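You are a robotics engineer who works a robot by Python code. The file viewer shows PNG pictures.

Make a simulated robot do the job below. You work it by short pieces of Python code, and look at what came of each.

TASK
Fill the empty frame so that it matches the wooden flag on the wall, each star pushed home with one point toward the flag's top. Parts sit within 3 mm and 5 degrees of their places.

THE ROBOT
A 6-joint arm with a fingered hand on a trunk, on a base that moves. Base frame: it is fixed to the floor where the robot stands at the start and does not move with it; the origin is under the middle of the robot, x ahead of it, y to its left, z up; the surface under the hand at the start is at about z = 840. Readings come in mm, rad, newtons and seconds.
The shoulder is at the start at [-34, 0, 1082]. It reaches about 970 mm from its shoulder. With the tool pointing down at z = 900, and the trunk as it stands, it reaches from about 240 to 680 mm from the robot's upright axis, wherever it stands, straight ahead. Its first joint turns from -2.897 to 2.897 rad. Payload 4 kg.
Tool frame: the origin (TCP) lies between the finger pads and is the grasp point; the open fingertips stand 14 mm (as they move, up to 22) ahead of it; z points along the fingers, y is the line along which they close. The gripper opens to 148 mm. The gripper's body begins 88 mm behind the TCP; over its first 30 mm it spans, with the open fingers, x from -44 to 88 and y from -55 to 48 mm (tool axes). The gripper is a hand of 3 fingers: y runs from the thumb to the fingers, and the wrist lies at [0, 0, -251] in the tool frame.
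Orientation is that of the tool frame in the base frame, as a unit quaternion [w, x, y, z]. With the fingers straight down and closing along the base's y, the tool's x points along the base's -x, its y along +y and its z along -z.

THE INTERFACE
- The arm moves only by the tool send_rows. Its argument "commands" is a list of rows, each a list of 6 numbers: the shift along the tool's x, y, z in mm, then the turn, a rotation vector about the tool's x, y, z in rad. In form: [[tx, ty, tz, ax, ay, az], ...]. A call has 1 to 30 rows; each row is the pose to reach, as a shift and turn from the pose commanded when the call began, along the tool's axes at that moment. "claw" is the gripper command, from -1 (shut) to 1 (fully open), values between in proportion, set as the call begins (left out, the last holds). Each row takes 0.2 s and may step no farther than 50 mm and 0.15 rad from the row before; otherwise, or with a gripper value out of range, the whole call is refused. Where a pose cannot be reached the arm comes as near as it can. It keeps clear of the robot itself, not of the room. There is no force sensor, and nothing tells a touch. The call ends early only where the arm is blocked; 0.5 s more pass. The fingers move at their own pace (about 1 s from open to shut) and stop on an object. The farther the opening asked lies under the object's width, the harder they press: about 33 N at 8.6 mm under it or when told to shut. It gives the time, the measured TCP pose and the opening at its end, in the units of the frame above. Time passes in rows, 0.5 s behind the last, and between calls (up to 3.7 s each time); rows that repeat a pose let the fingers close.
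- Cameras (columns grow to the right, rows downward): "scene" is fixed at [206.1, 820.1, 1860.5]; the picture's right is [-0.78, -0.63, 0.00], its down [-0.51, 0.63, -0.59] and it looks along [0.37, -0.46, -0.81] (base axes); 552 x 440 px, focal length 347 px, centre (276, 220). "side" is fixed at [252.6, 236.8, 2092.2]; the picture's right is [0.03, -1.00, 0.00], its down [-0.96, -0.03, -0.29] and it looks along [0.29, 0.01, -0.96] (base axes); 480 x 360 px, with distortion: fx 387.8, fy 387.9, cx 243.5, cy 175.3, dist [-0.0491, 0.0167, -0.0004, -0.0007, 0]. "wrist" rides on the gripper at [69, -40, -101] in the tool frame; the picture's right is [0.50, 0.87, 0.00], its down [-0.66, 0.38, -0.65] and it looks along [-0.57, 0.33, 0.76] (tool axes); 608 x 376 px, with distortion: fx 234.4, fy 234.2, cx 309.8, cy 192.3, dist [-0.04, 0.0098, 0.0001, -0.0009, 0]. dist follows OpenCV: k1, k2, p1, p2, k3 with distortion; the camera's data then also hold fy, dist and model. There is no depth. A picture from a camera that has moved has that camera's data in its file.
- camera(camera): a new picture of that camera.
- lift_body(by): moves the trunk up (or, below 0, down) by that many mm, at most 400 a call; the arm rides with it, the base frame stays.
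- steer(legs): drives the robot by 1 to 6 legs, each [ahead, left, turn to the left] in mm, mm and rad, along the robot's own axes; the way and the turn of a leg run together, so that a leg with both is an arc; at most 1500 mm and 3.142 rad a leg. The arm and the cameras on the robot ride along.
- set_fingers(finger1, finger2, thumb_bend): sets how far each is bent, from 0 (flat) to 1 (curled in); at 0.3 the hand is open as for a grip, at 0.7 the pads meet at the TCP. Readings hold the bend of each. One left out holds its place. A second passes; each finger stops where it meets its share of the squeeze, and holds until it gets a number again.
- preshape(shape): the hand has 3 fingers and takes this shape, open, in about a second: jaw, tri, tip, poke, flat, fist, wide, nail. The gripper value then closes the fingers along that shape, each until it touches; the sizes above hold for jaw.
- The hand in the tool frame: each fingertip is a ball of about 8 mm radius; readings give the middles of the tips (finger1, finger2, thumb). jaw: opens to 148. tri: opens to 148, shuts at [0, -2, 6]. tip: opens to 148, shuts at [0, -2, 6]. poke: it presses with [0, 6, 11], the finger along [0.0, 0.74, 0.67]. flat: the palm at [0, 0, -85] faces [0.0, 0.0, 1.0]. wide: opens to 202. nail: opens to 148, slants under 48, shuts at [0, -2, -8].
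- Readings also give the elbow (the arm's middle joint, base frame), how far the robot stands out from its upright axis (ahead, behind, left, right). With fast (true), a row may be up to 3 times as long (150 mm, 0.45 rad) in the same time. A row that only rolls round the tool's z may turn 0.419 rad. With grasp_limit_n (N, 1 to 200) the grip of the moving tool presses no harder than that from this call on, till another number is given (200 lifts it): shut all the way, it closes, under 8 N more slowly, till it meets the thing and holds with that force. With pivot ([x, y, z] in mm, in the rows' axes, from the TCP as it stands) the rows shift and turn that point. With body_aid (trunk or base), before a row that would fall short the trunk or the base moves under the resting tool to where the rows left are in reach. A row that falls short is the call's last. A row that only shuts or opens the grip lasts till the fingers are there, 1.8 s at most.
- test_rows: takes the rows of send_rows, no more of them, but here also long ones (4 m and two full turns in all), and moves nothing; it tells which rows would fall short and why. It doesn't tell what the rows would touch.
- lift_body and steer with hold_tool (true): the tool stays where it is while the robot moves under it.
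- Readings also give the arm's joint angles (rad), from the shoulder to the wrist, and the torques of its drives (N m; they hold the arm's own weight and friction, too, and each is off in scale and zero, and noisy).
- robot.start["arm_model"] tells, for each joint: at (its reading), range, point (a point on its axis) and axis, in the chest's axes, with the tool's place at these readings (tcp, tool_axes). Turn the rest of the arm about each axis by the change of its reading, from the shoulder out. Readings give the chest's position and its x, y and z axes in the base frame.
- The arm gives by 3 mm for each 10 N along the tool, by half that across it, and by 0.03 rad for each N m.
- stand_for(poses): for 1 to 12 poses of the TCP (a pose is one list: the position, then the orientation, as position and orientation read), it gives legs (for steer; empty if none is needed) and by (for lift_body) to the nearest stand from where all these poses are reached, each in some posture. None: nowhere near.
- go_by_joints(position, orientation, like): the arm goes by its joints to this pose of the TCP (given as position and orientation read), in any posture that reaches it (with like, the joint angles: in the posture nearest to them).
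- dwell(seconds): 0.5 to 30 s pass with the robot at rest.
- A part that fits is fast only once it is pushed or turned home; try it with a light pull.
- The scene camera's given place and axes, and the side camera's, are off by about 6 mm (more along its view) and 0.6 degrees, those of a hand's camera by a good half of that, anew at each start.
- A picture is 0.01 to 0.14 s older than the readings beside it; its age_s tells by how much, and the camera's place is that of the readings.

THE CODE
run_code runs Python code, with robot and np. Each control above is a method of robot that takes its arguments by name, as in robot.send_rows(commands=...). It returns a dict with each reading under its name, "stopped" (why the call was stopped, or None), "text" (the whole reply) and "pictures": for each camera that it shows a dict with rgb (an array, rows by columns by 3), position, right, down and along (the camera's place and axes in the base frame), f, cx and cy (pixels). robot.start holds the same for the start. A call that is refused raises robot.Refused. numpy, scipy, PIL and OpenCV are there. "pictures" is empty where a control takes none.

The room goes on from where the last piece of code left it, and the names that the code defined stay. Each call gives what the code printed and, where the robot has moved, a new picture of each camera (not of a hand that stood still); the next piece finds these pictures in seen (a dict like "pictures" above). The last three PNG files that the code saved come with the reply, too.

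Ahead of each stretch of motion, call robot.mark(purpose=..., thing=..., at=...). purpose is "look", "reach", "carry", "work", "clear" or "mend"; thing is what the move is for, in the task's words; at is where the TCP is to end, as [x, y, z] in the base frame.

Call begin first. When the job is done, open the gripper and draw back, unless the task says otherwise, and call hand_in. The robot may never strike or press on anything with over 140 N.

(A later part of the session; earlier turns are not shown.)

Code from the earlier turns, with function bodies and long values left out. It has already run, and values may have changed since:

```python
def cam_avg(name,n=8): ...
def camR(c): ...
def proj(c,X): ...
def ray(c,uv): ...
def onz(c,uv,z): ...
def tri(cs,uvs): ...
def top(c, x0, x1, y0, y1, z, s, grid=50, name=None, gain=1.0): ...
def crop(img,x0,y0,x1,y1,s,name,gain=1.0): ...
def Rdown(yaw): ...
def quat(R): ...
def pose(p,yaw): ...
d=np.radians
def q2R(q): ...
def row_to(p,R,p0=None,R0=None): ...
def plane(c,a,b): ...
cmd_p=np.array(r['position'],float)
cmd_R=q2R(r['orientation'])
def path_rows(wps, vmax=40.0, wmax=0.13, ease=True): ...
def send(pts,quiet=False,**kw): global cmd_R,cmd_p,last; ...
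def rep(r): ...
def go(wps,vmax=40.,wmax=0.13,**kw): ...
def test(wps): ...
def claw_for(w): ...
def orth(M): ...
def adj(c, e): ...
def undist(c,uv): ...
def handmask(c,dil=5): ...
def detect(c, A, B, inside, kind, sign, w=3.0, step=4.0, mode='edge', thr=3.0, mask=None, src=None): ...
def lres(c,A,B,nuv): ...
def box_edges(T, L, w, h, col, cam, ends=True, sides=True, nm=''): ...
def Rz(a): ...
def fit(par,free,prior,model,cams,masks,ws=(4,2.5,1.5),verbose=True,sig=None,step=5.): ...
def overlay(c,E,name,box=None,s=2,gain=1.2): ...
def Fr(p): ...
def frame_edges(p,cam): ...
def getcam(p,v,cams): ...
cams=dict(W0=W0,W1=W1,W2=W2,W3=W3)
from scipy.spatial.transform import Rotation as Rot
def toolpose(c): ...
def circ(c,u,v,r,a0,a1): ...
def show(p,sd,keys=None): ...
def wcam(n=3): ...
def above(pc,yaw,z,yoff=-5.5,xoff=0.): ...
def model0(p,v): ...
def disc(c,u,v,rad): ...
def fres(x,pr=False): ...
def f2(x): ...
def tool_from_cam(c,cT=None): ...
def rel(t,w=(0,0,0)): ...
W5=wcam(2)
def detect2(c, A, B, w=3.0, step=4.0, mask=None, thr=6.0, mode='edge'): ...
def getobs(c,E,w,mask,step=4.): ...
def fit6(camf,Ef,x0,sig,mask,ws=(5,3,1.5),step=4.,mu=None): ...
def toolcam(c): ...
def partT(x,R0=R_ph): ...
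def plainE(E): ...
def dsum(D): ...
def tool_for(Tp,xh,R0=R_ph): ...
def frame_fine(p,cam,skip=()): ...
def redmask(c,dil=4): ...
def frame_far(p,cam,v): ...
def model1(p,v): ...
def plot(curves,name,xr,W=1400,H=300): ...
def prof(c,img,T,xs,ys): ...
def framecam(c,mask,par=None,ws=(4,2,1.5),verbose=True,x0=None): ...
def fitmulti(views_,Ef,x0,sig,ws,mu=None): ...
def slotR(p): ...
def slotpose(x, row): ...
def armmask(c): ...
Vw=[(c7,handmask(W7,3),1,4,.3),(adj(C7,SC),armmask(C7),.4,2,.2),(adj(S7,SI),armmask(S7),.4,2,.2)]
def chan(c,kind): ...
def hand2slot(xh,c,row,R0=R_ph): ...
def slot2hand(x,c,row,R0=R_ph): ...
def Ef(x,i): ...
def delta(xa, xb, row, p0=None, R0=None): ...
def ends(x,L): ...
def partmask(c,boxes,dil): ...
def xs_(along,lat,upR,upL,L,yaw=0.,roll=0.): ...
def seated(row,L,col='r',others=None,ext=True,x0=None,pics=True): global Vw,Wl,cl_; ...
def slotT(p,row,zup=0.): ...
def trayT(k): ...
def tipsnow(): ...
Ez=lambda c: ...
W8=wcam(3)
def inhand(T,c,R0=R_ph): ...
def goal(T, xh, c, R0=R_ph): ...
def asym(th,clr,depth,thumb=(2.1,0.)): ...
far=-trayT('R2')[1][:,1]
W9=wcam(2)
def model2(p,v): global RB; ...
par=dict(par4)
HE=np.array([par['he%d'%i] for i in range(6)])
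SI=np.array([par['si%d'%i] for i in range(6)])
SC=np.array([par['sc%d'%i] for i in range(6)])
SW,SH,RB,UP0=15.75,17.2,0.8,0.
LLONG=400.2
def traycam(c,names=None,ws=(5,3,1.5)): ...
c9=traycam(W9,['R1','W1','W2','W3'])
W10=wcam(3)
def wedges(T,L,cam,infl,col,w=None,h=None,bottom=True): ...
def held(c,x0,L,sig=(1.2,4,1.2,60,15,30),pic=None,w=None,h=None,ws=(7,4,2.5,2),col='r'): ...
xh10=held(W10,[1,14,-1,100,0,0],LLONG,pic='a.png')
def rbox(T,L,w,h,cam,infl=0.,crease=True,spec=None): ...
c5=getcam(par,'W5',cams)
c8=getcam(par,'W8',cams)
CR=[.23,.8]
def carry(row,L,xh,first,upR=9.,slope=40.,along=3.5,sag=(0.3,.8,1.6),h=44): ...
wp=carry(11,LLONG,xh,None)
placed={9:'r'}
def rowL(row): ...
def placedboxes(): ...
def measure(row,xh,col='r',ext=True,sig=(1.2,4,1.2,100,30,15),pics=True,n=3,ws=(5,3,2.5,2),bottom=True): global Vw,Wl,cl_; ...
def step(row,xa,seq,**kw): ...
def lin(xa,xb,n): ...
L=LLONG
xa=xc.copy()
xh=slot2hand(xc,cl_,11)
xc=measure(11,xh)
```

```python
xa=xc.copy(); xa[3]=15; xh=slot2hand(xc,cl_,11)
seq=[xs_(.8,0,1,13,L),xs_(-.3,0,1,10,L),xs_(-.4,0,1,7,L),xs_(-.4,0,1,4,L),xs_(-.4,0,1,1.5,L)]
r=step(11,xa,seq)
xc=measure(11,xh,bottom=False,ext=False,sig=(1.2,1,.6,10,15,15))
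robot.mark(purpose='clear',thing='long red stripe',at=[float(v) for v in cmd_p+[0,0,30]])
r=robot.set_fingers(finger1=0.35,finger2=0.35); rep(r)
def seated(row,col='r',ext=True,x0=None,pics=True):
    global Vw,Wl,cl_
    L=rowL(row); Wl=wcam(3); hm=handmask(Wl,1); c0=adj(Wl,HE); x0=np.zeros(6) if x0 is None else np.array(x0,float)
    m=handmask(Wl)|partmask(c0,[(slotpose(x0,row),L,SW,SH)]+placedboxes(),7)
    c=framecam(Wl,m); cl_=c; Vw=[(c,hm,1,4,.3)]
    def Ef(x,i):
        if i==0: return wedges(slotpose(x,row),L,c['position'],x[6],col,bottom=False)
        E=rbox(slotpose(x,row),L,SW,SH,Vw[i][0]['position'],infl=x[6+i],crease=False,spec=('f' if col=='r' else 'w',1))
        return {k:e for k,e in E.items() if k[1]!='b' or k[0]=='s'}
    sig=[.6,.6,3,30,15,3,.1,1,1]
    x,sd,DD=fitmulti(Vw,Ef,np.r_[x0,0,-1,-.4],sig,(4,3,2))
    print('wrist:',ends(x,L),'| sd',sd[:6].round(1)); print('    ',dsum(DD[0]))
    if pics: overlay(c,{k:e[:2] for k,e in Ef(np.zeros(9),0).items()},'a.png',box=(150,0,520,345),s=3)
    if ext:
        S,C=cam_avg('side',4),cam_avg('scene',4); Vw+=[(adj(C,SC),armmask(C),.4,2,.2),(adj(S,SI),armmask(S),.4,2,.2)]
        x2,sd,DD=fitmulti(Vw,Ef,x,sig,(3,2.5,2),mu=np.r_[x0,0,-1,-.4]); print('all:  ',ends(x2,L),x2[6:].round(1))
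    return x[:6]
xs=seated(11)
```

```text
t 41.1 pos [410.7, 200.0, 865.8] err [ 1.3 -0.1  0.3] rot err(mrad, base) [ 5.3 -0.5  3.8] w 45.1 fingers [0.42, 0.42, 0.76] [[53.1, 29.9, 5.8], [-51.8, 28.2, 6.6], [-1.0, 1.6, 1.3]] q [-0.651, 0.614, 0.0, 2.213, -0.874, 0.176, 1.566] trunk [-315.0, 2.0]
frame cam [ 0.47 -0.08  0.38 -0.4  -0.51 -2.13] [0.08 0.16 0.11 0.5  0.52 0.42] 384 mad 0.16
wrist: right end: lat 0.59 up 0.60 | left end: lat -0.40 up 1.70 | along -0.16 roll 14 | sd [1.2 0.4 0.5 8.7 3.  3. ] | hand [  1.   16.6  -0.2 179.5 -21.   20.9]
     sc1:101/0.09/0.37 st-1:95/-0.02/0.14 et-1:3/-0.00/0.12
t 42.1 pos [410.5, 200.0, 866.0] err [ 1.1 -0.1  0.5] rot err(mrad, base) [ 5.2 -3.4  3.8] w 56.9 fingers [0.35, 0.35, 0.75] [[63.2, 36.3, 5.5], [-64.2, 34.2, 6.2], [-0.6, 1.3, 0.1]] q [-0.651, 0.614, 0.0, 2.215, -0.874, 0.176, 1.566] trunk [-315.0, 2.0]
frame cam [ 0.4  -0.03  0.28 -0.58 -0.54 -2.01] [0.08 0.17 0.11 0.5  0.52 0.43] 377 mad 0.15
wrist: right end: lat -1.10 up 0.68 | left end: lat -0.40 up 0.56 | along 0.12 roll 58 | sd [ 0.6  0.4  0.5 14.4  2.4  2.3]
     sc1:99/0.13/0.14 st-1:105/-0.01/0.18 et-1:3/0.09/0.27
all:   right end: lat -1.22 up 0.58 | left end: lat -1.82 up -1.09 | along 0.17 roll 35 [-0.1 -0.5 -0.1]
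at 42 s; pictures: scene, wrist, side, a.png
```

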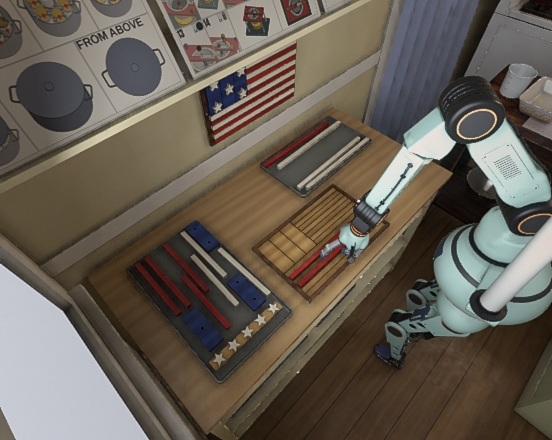

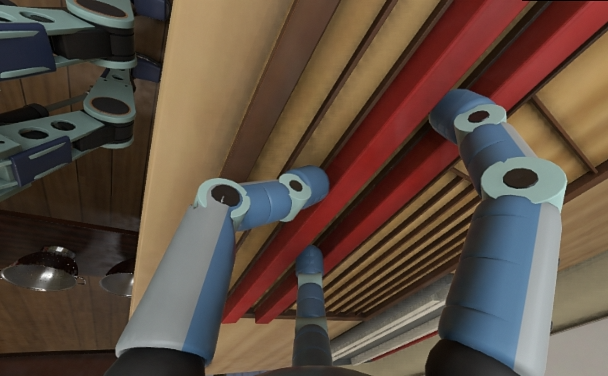

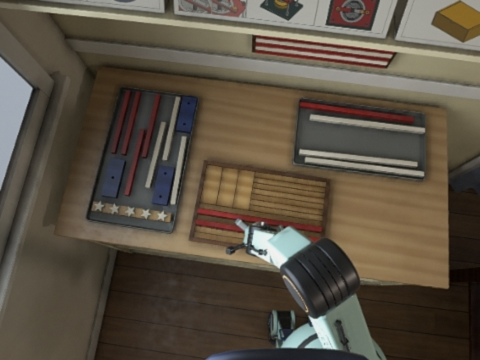

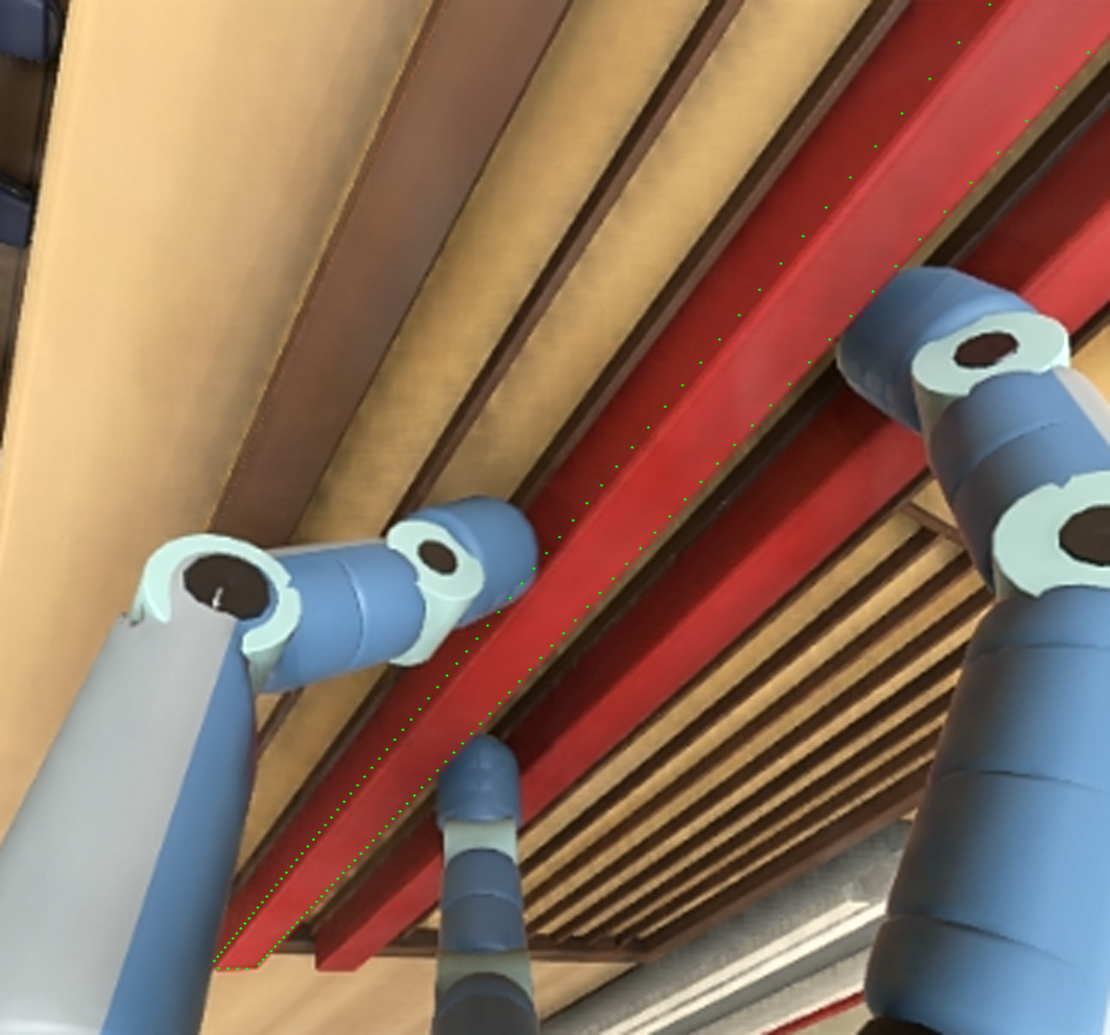

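```python
placed[11]='r'; intray=['R1','W1','W2','W3']
def leave_to(p,R,first=(0,0,0),hov=24,sag=(0.5,1.2,1.6)):
    p0=cmd_p.copy(); u=p-p0; u[2]=0; u/=np.linalg.norm(u); p=p+np.array(sag)
    return [(p0+np.array(first)+[0,0,3],cmd_R,5),(p0+np.array(first)+[0,0,18],cmd_R,15),(p0+u*22+[0,0,38],cmd_R,30),(p-u*35+[0,0,hov+14],R,42),(p-u*4+[0,0,hov+3],R,35),(p+[0,0,hov],R,20)]
xg=asym(d(13),.7,4.0,thumb=(1.6,0.1)); xg[0]=-50
p,R=tool_for(trayT('W1'),xg); wp=leave_to(p-2*far,R,first=(-2,0.2,0)); test(wp+[(p,R)])
robot.mark(purpose='reach',thing='long white stripe',at=[float(v) for v in p])
r=go(wp)
Wt=wcam(3); ct=traycam(Wt); print(inhand(trayT('W1'),ct).round(1))
def check_ext(rows,cols=None,pics=True):
    S,C=cam_avg('side',6),cam_avg('scene',6); Vx=[(adj(C,SC),armmask(C),.4,2,.2),(adj(S,SI),armmask(S),.4,2,.2)]
    for row in rows:
        L=rowL(row); col=placed[row]
        def Ef(x,i):
            E=rbox(slotpose(x,row),L,SW,SH,Vx[i][0]['position'],infl=x[6+i],crease=False,spec=('f' if col=='r' else 'w',1))
            return {k:e for k,e in E.items() if k[1]!='b' or (k[0]=='s' and i==1)}
        x,sd,DD=fitmulti(Vx,Ef,np.r_[np.zeros(6),-1,-.4],[2,2,4,5,20,10,.15,.5],(4,3,2)); print(row,ends(x,L),x[6:].round(1))
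    if pics:
        for (c,*_),nm,box,s in zip(Vx,('b.png','c.png'),((245,175,395,305),(185,150,335,265)),(8,8)):
            E={}
            for row in rows: E.update({str(row)+k:e[:2] for k,e in rbox(slotpose(np.zeros(6),row),rowL(row),SW,SH,c['position'],crease=False).items() if k[1]=='t'})
            overlay(c,E,nm,box=box,s=s,gain=1.3)
check_ext([9,11])
```

```text
every row is in reach
t 46.0 pos [798.5, -121.4, 881.0] err [-0.9 -0.5 -0.5] rot err(mrad, base) [-1.2  4.2 -3.5] w 56.4 fingers [0.35, 0.35, 0.76] [[63.2, 36.3, 5.5], [-63.2, 36.6, 5.7], [0.2, 2.7, -1.0]] q [0.091, 1.21, 0.0, 0.728, 0.016, 0.909, -0.042] trunk [-315.0, 2.0]
tray cam [ 0.24 -0.79 -0.99  1.95  1.22  1.72] [0.19 0.26 0.22 0.54 0.42 0.44] 335 mad 0.13
[-49.4  14.7  24.8 224.5  -0.5  -3. ]
9 right end: lat 0.46 up 2.10 | left end: lat 0.08 up 0.01 | along 0.61 roll -1 [-1.  -0.7]
11 right end: lat -0.03 up 1.90 | left end: lat -0.14 up 3.59 | along 0.46 roll 0 [-1.  -0.4]
at 46 s; pictures: scene, wrist, side, b.png, c.png
```

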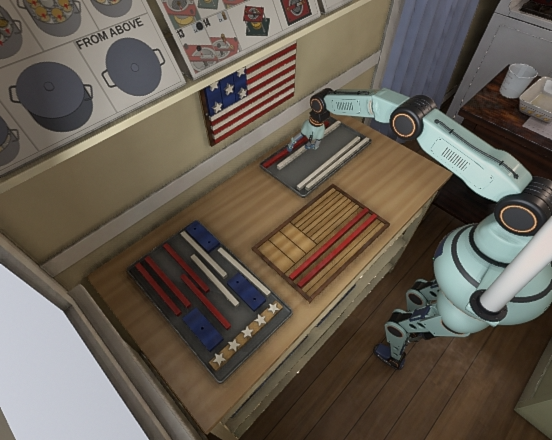

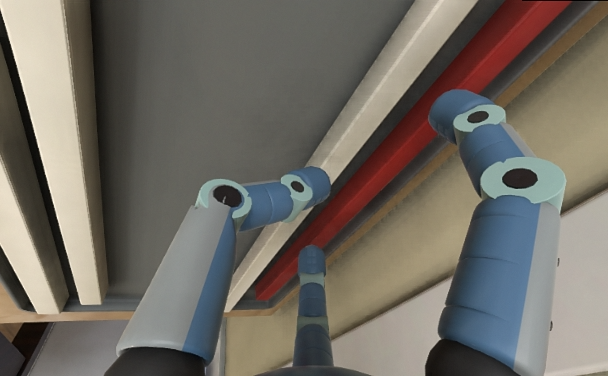

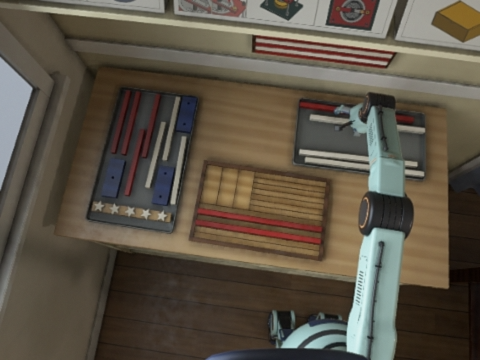

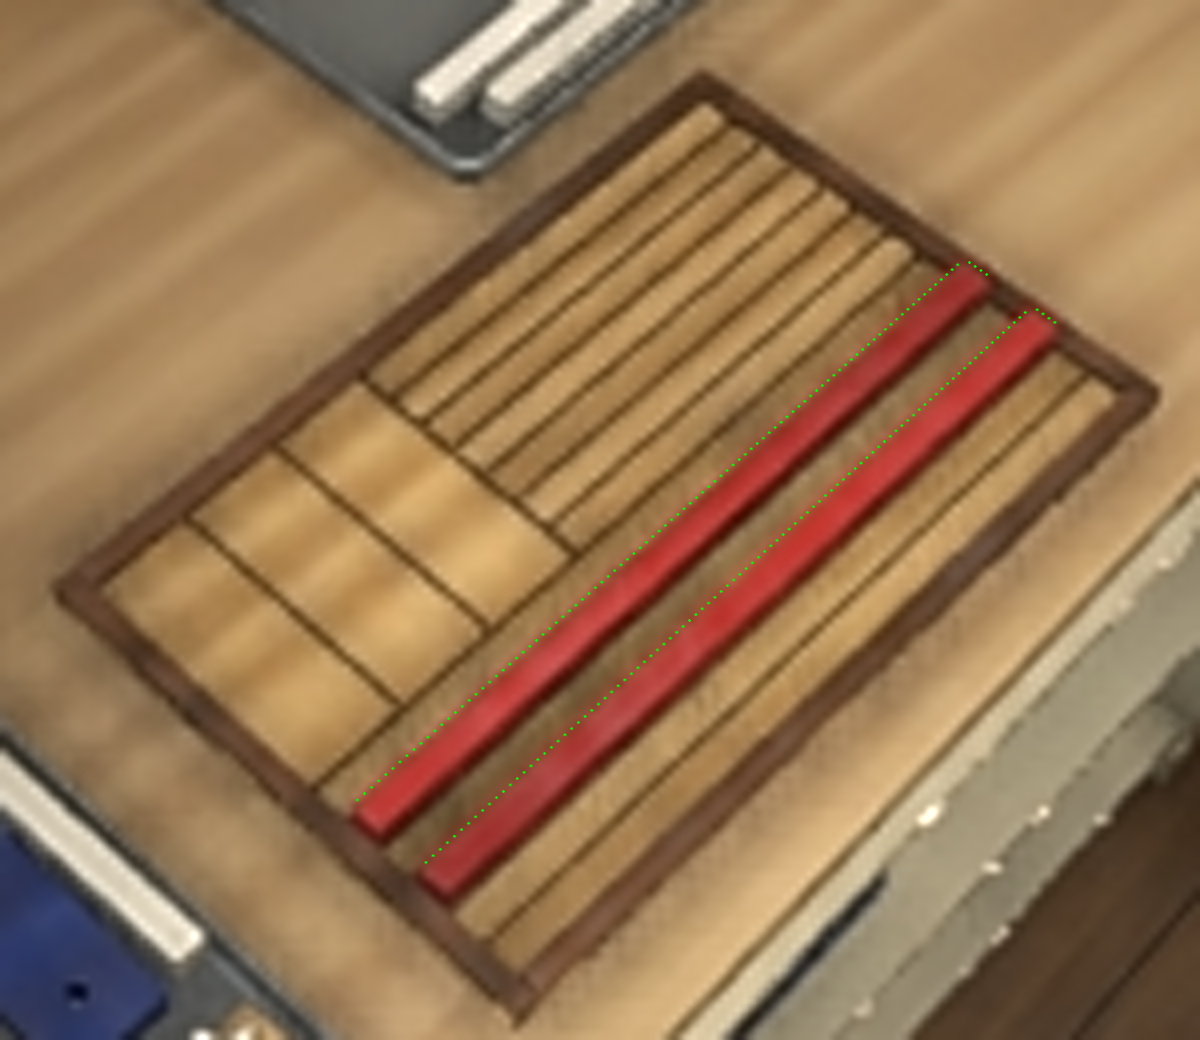

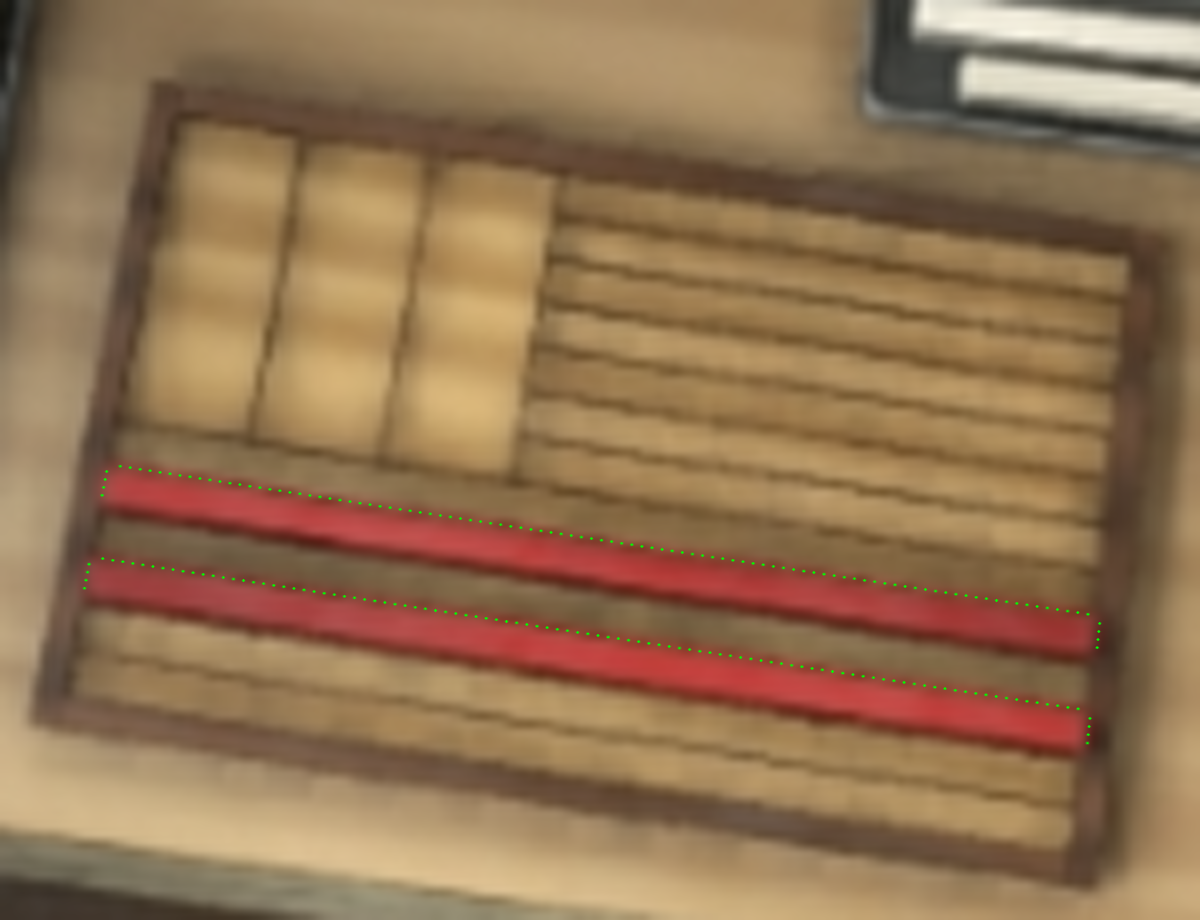

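```python
xg=asym(d(13),.6,3.8,thumb=(2.4,-0.4)); xg[0]=-42
pg,Rg=goal(trayT('W1'),xg,ct); print(xg.round(1),(pg-cmd_p).round(1))
robot.mark(purpose='reach',thing='long white stripe',at=[float(v) for v in pg])
r=send([(pg-1.5*far+[0,0,13],Rg),(pg-1.5*far+[0,0,6],Rg),(pg-1*far+[0,0,1.5],Rg),(pg,Rg)])
Wt=wcam(2); ct=traycam(Wt,['R1','W2','W3']); xh=inhand(trayT('W1'),ct); print(xh.round(1)); xh=held(Wt,xh,LLONG,col='w')
r=robot.set_fingers(finger1=0.425,finger2=0.425); rep(r)
Wg=wcam(3); xh=held(Wg,xh+[0,-2,0,-50,0,0],LLONG,col='w',pic='a.png',ws=(10,6,4,2.5,2))
```

```text
[-42.   19.4  -0.4 226.9   0.    0. ] [  0.1  -7.5 -25.7]
t 46.9 pos [799.0, -128.9, 855.0] err [-0.5 -0.5 -0.8] rot err(mrad, base) [-1.6  5.1 -6.5] w 56.4 fingers [0.35, 0.35, 0.76] [[63.2, 36.3, 5.5], [-63.2, 36.6, 5.7], [0.2, 2.7, -1.0]] q [0.099, 1.264, 0.0, 0.693, 0.019, 0.888, -0.052] trunk [-315.0, 2.0]
tray cam [ 0.23 -1.65 -1.17  1.46 -0.59  0.85] [0.26 0.35 0.3  0.7  0.55 0.64] 182 mad 0.25
[-43.8  19.5  -0.9 225.2   0.2  -3.5]
in hand [-43.7  19.6  -1.1 203.6   1.6  -3.7   0. ] [1.2 0.3 0.6 8.8 2.5 1.9 0.1] sb1:80/-0.01/0.06 sc1:104/0.01/0.24 st-1:97/0.01/0.05 et-1:2/0.01/0.01
t 48.4 pos [799.1, -128.9, 855.0] err [-0.4 -0.5 -0.8] rot err(mrad, base) [0.1 2.3 2.2] w 45.2 fingers [0.42, 0.43, 0.72] [[51.7, 30.0, 6.1], [-49.6, 27.4, 4.9], [-0.1, -0.3, 2.5]] q [0.099, 1.262, 0.0, 0.696, 0.023, 0.887, -0.063] trunk [-315.0, 2.0]
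in hand [-43.7  15.   -1.7  97.7   0.   12.4   0. ] [1.2 0.3 0.6 8.9 2.7 1.8 0.1] sb1:77/-0.02/0.06 sc1:100/-0.07/0.24 st-1:93/0.02/0.05 et-1:1/-0.01/0.00
at 48 s; pictures: scene, wrist, side, a.png
```

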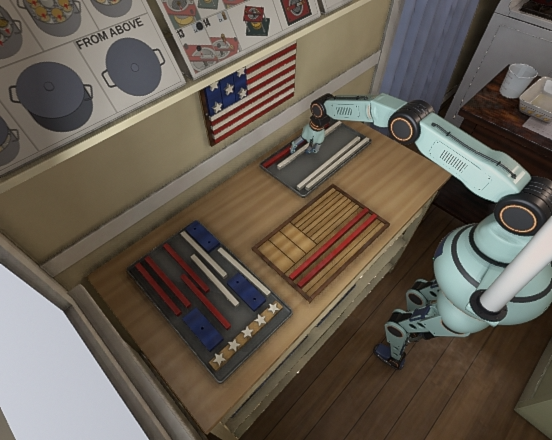

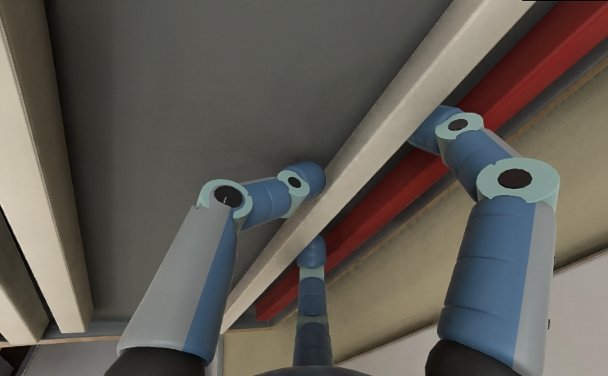

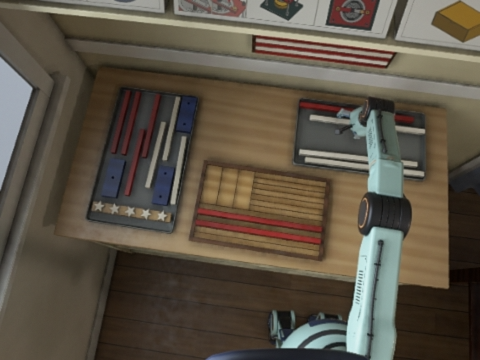

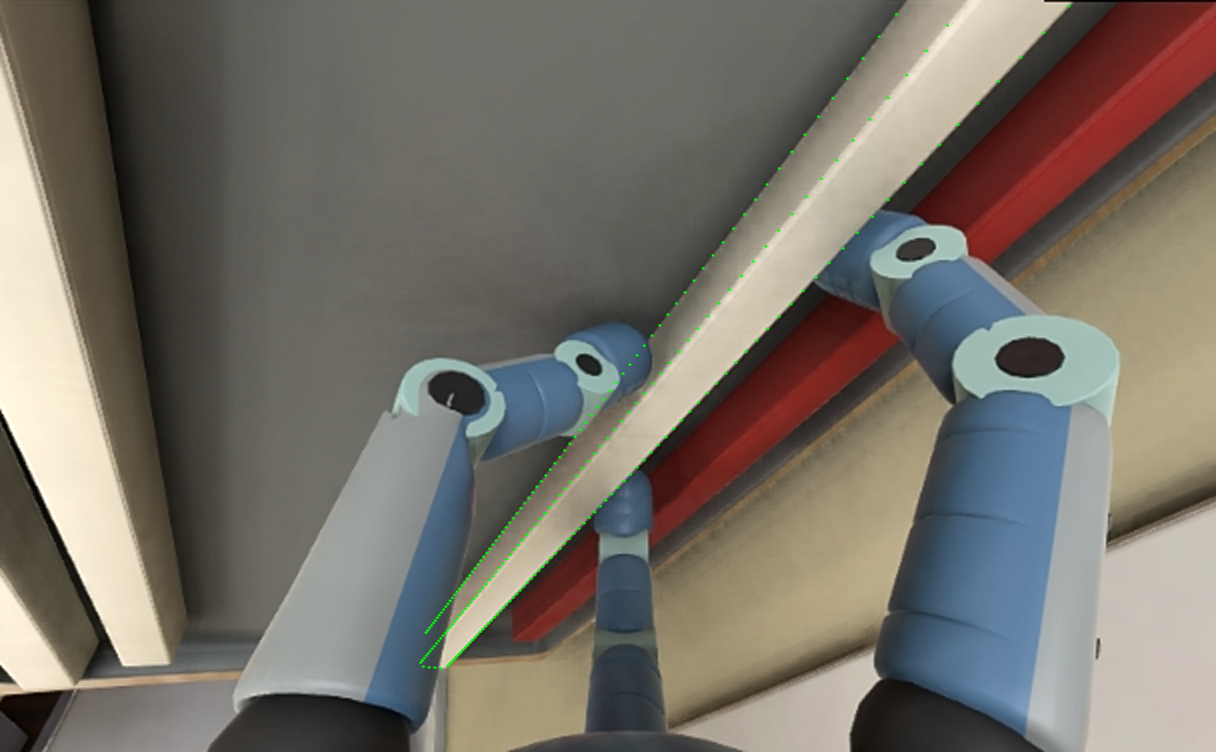

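```python
xh=xh+[0,1.2,.4,40,0,0]
def carry(row,L,xh,upR=9.,slope=40.,along=3.5,sag=(0.6,1.2,1.7),h=44,top=22):
    x=xs_(along,0,upR,upR+slope*L/1e3,L); p,R=tool_for(slotpose(x,row),xh); p=p+np.array(sag)
    p0=cmd_p.copy(); u=p-p0; u[2]=0; u/=np.linalg.norm(u)
    return [(p0+[0,0,14],cmd_R,7),(p0+u*8+[0,0,36],cmd_R,16),(p0+u*55+[0,0,h+10],cmd_R,30),(p-u*40+[0,0,top],R,40),(p-u*4+[0,0,8],R,25),(p,R,8)]
wp=carry(10,LLONG,xh,upR=23,slope=55,h=50); test(wp)
robot.mark(purpose='carry',thing='long white stripe',at=[float(v) for v in wp[-1][0]-[0,0,22]])
r=go(wp)
Wg=wcam(3); xh=held(Wg,xh,LLONG,col='w',ws=(10,6,4,2.5,2))
xc=measure(10,xh,col='w')
```

```text
every row is in reach
t 53.1 pos [436.7, 245.9, 900.5] err [ 0.5 -0.5 -0.5] rot err(mrad, base) [-1.2 -0.3  3. ] w 44.3 fingers [0.42, 0.42, 0.76] [[51.7, 30.0, 6.1], [-52.0, 29.9, 5.4], [0.1, 2.9, -0.4]] q [-0.681, 0.585, 0.0, 2.063, -0.328, 0.314, 1.052] trunk [-315.0, 2.0]
in hand [-43.7  16.1   0.6 205.1  -8.6  38.4  -0.1] [ 1.2  0.5  0.9 13.8  8.6  5.7  0.1] sb1:48/0.31/1.36 sc1:55/0.29/1.33 st-1:50/-0.37/1.04
frame cam [-0.4   0.33  0.02  0.48  0.3   0.06] [0.12 0.17 0.09 0.55 0.56 0.4 ] 461 mad 0.13
wrist: right end: lat 1.86 up 23.64 | left end: lat -8.19 up 40.68 | along 3.37 roll 102 | sd [ 1.2  0.7  0.9 14.1  8.3  6.4] | hand [-43.8  17.    1.8 238.8 -13.6  41.6]
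     sb1:47/0.29/1.35 sc1:58/0.20/1.39 st-1:51/-0.44/1.18
all:   right end: lat 4.65 up 27.21 | left end: lat -9.82 up 38.63 | along 3.33 roll 107 [-0.1  0.4 -2.7]
at 53 s; pictures: scene, wrist, side, a.png
```

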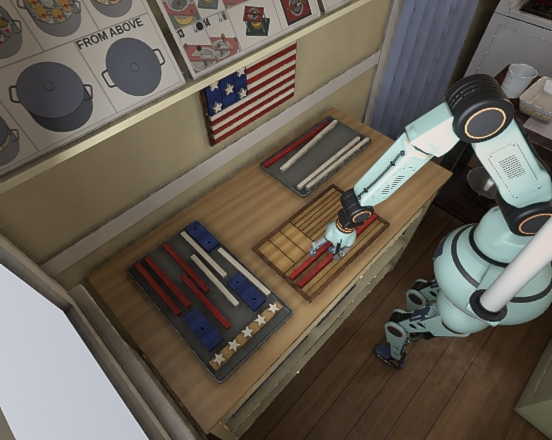

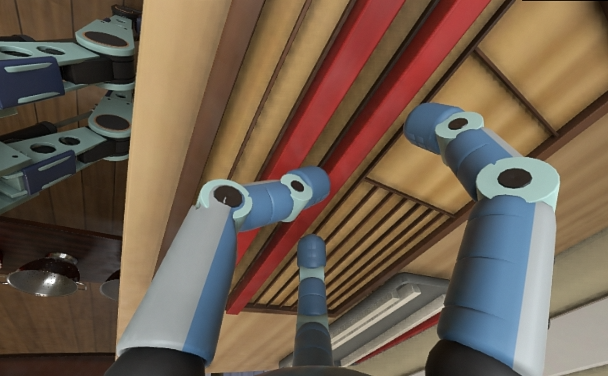

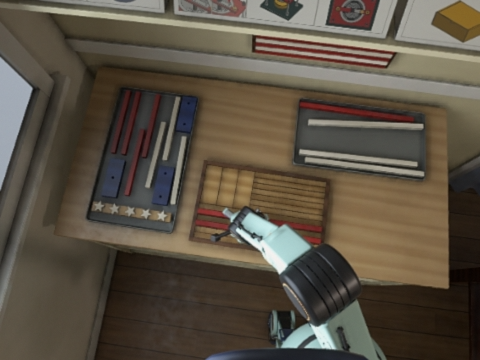

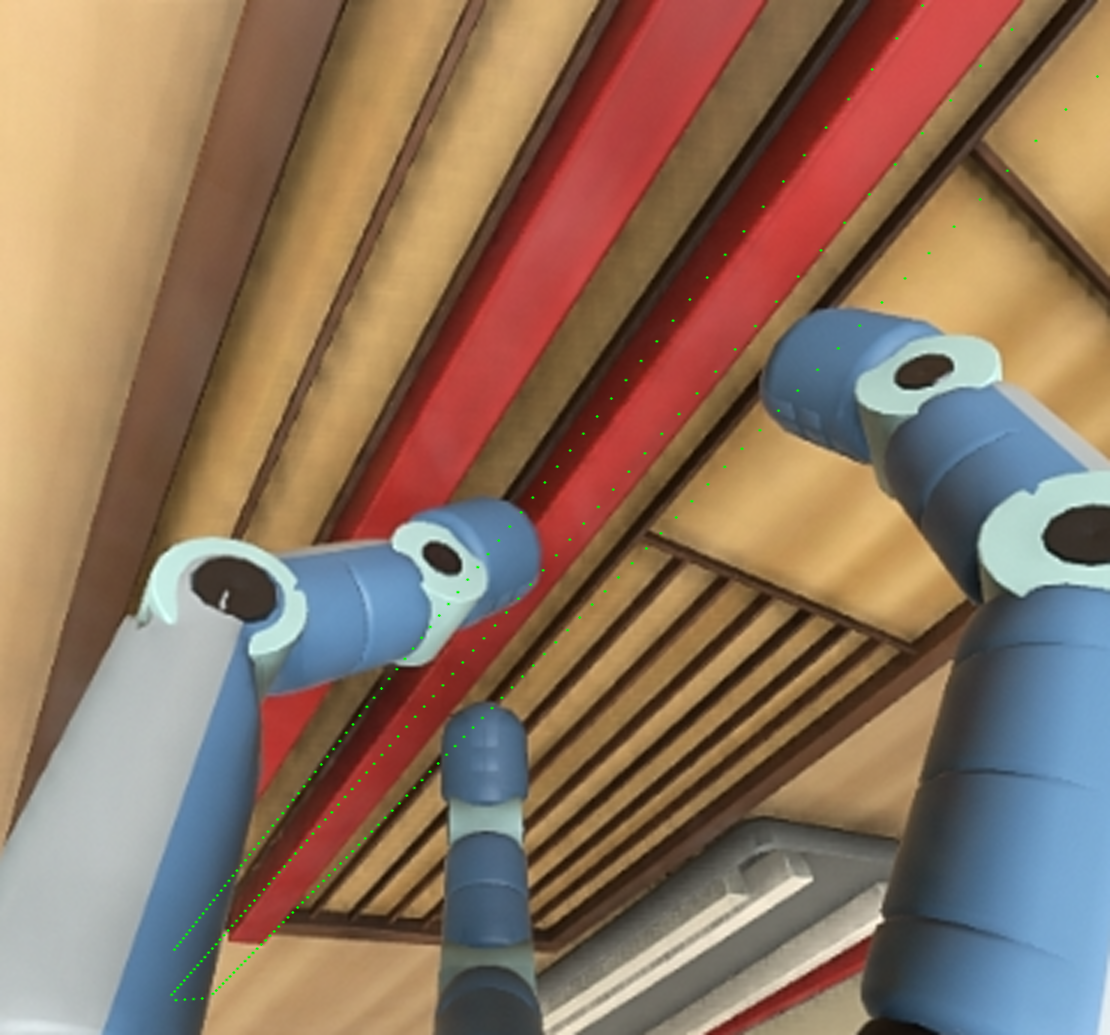

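```python
St,Ct=cam_avg('side',8),cam_avg('scene',8)
top(adj(St,SI),600,920,-400,120,860,2.6,name='a.png',gain=1.3,grid=20)
crop(Ct['rgb'],255,110,375,200,10,'b.png',1.4)
crop(Wl['rgb'],325,265,460,376,9,'c.png',1.4)
xs=seated(11,pics=False,ext=False); xs=seated(9,pics=False,ext=False)
```

```text
frame cam [-0.48  0.16  0.08 -0.03  0.73  0.22] [0.1  0.14 0.07 0.47 0.48 0.37] 522 mad 0.15
wrist: right end: lat -0.43 up -0.78 | left end: lat -0.86 up -3.36 | along -0.00 roll 42 | sd [ 0.6  0.5  1.2 24.6  6.3  2.7]
     sc1:51/0.25/0.09 st-1:60/-0.06/0.08
frame cam [-0.49  0.17  0.09 -0.02  0.75  0.21] [0.1  0.14 0.07 0.47 0.48 0.37] 522 mad 0.15
wrist: right end: lat 0.26 up 0.06 | left end: lat 0.10 up -0.36 | along -0.04 roll 0 | sd [ 0.6  0.4  0.6 18.2  3.   2.2]
     sc1:85/0.04/0.21 st-1:98/0.01/0.08 et-1:2/-0.02/0.04
at 53 s; pictures: a.png, b.png, c.png
```

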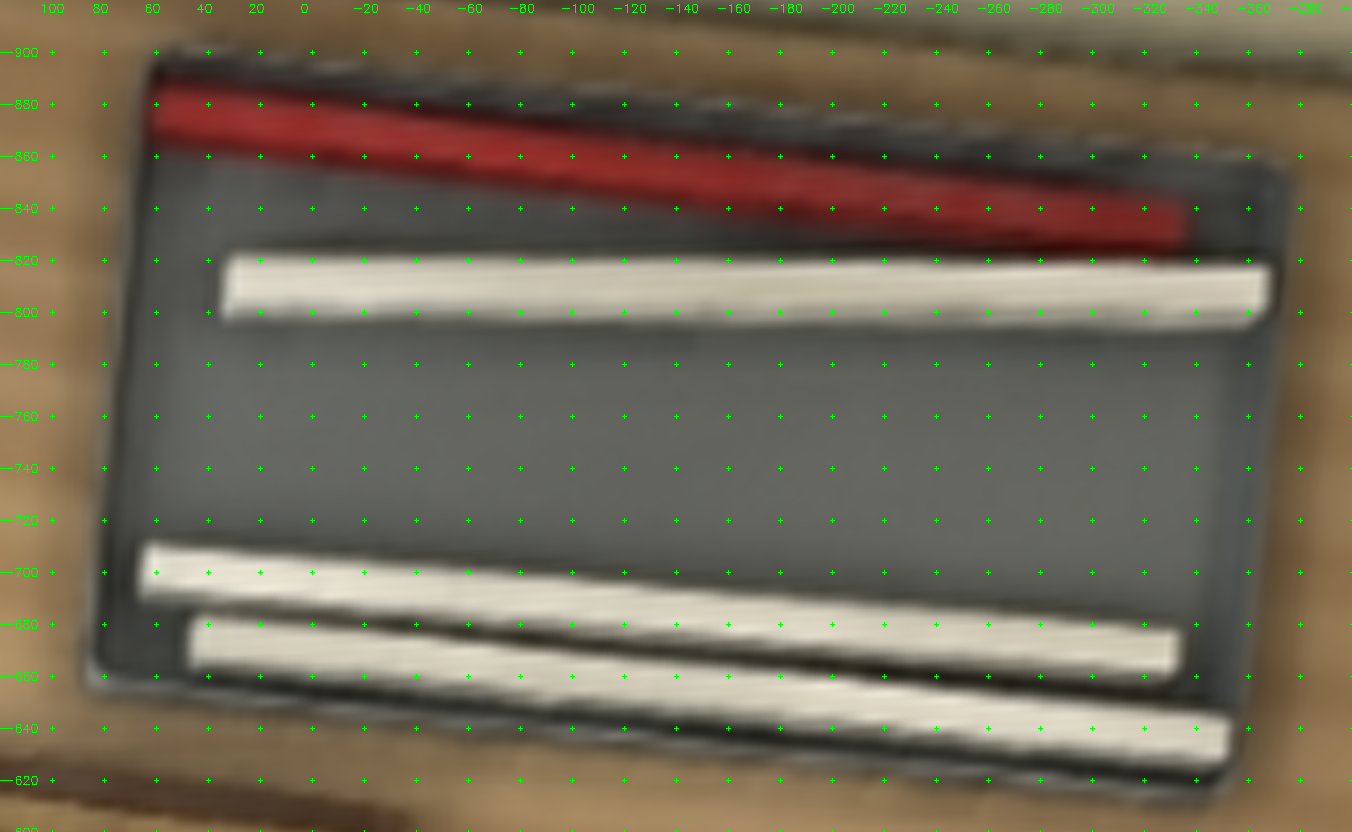

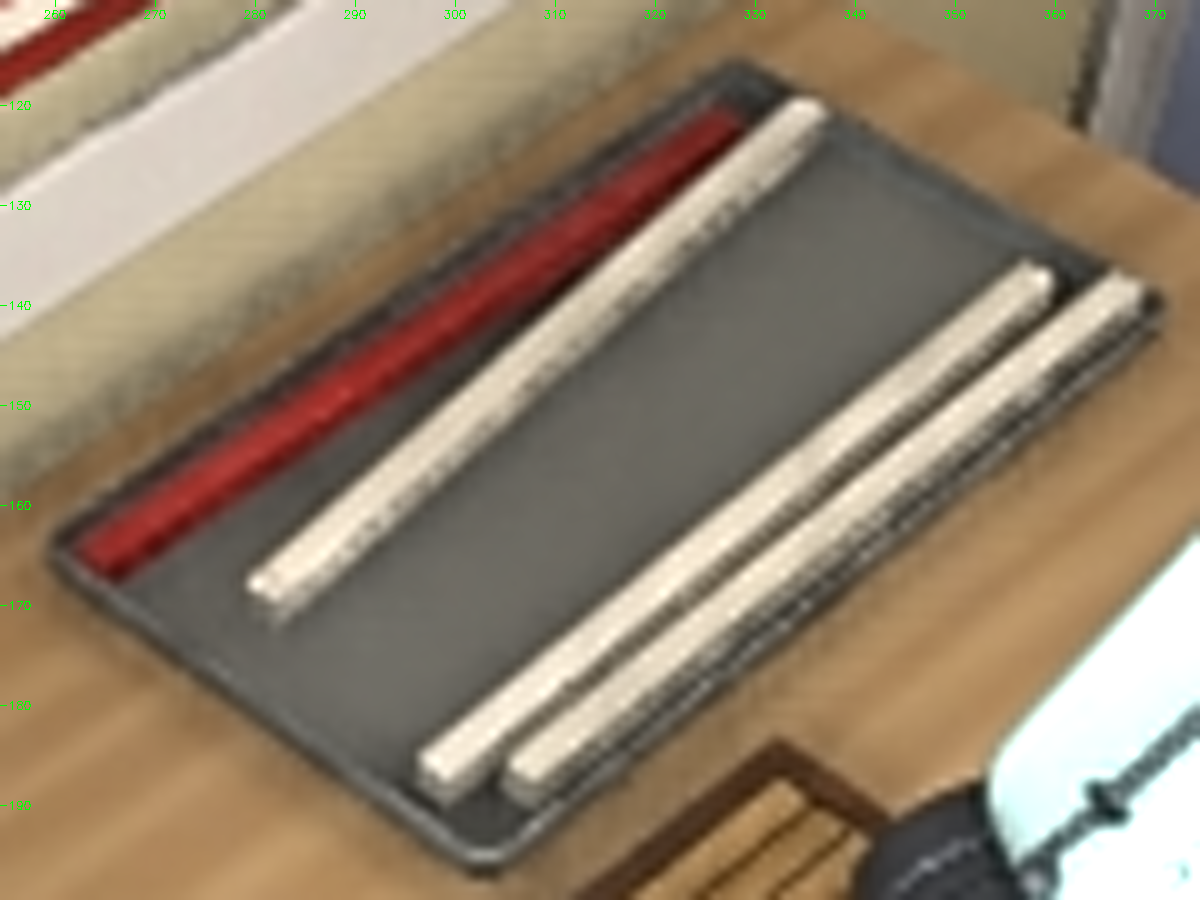

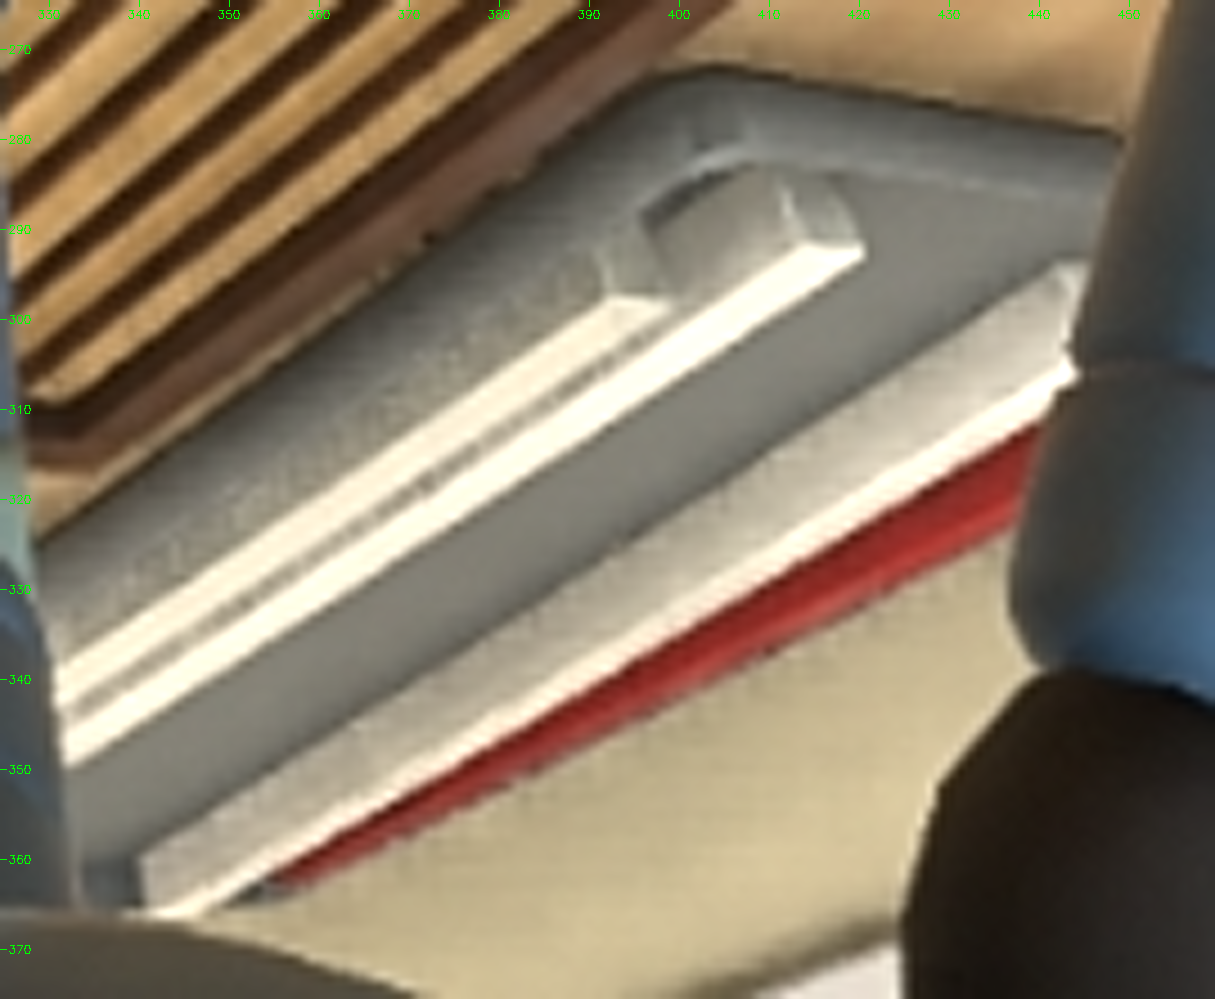

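```python
def fit_tray_part(k,x0,views_,L=None,free_sec=True,col=None,ws=(5,3,2),pic=None):
    L=L or LLONG; col=col or k[0].lower()
    def T(x): return np.array([x[0],x[1],par['zt']+x[4]]),Rz(x[2]/1000)@Rot.from_rotvec([x[5]/1000,0,0]).as_matrix()
    def Ef(x,i):
        c=views_[i][0]; wr=c['rgb'].shape[1]==608
        E=rbox(T(x),L,SW+x[3],SH+x[4],c['position'],infl=0 if wr else -.8,crease=wr,spec=None if wr else ('f' if col=='r' else 'lum',1))
        return {a:b for a,b in E.items() if not(a[1]=='b' and (a[0]=='e' or not wr)) and a[:2]!='ec'}
    s=2 if free_sec else .01
    x,sd,DD=fitmulti(views_,Ef,np.r_[x0,0,0,0],[10,10,50,s,s,30*s],ws); print(k,x.round(2),sd.round(2),[dsum(D) for D in DD])
    if pic: overlay(views_[0][0],{a:e[:2] for a,e in Ef(x,0).items()},pic)
    return x
Vx=[(cl_,handmask(Wl,1),1,4,.3),(adj(Ct,SC),armmask(Ct),.5,2,.2),(adj(St,SI),armmask(St),.5,2,.2)]
x=fit_tray_part('W1',[813,-168,d(89.4)*1000],Vx,pic='a.png')
x2=fit_tray_part('W2',[par['W2x'],par['W2y'],d(par['W2a']+180)*1000],Vx[1:])
x3=fit_tray_part('R1',[par['R1x'],par['R1y'],d(par['R1a']+180)*1000],Vx[1:])
print([round(par[k],1) for k in('W2x','W2y','R1x','R1y')],d(par['W2a']+180),d(par['R1a']+180))
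```

```text
W1 [ 813.41 -167.02 1563.36   -1.87    1.91  181.5 ] [ 0.41  0.54  1.64  0.97  0.32 40.01] ['sb1:26/-0.03/0.09 sc1:25/1.23/0.15 st-1:24/-0.05/0.06 et-1:3/0.22/0.22', 'st-1:37/-0.03/0.07 et-1:2/0.31/0.12', 'st-1:56/0.02/0.09 et-1:2/-0.08/0.03']
W2 [ 686.59 -134.43 1488.25   -0.      0.64    5.29] [ 1.1   0.77  1.62  1.99  1.05 53.95] ['st-1:39/0.00/0.03 et-1:2/-0.02/0.04', 'st-1:58/-0.01/0.07 et-1:2/0.01/0.02']
R1 [ 857.71 -138.82 1455.87    0.     -0.44   24.65] [ 1.18  0.8   1.85  1.99  1.13 56.26] ['st-1:39/-0.08/0.06 et-1:2/-0.19/0.22', 'st-1:56/0.04/0.10 et-1:2/0.05/0.03']
[np.float64(686.7), np.float64(-134.3), np.float64(857.9), np.float64(-138.9)] 1.4882492961681995 1.4541821594042594
at 53 s; pictures: a.png
```

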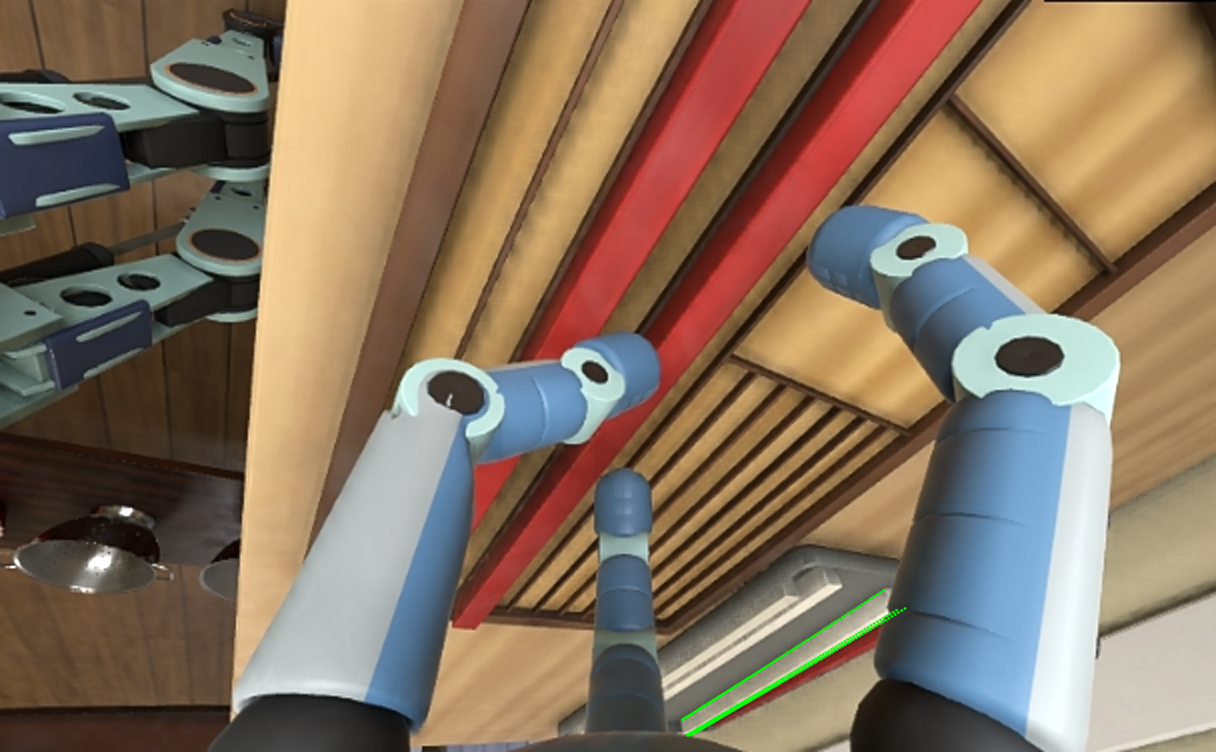

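```python
par.update(W1x=x[0]-2,W1y=x[1],W1a=np.degrees(x[2]/1000)-180)
xg=asym(d(13),2.,4.5,thumb=(2.7,-.5))
p,R=tool_for(trayT('W1'),xg); p=p+[.5,.8,1]
robot.mark(purpose='mend',thing='long white stripe',at=[float(v) for v in p])
r=robot.set_fingers(finger1=0.33,finger2=0.33)
u=p-cmd_p; u[2]=0; u/=np.linalg.norm(u)
r=go([(p-u*35+[0,0,42],R,42),(p-u*4+[0,0,30],R,35),(p+[0,0,27],R,20)])
Wt=wcam(4); ct=traycam(Wt,['R1','W2','W3'])
x=fit_tray_part('W1',[813,-167,d(89.5)*1000],[(ct,handmask(Wt,1),1,4,.3)],pic='a.png',ws=(10,6,3,2))
crop(Wt['rgb'],200,220,320,330,9,'b.png',1.4)
```

```text
t 57.6 pos [789.0, -167.5, 880.9] err [-2.4 -1.4 -1.7] rot err(mrad, base) [-0.3  4.3 -2.6] w 60.6 fingers [0.33, 0.33, 0.76] [[66.6, 38.2, 5.4], [-66.8, 37.4, 6.3], [0.1, 2.9, -0.4]] q [0.162, 1.208, 0.0, 0.731, 0.068, 0.913, -0.232] trunk [-315.0, 2.0]
tray cam [ 0.57 -0.54 -0.91 -0.15  0.77  0.58] [0.23 0.23 0.2  0.69 0.49 0.44] 231 mad 0.16
W1 [ 812.41 -169.82 1561.55    0.32   -0.3    -6.73] [ 0.69  2.32  0.84  0.56  0.88 36.4 ] ['sb1:65/-0.00/0.07 sc1:73/0.00/0.16 st-1:87/0.01/0.04 et-1:3/-0.03/0.02']
at 58 s; pictures: scene, wrist, side, a.png, b.png
```

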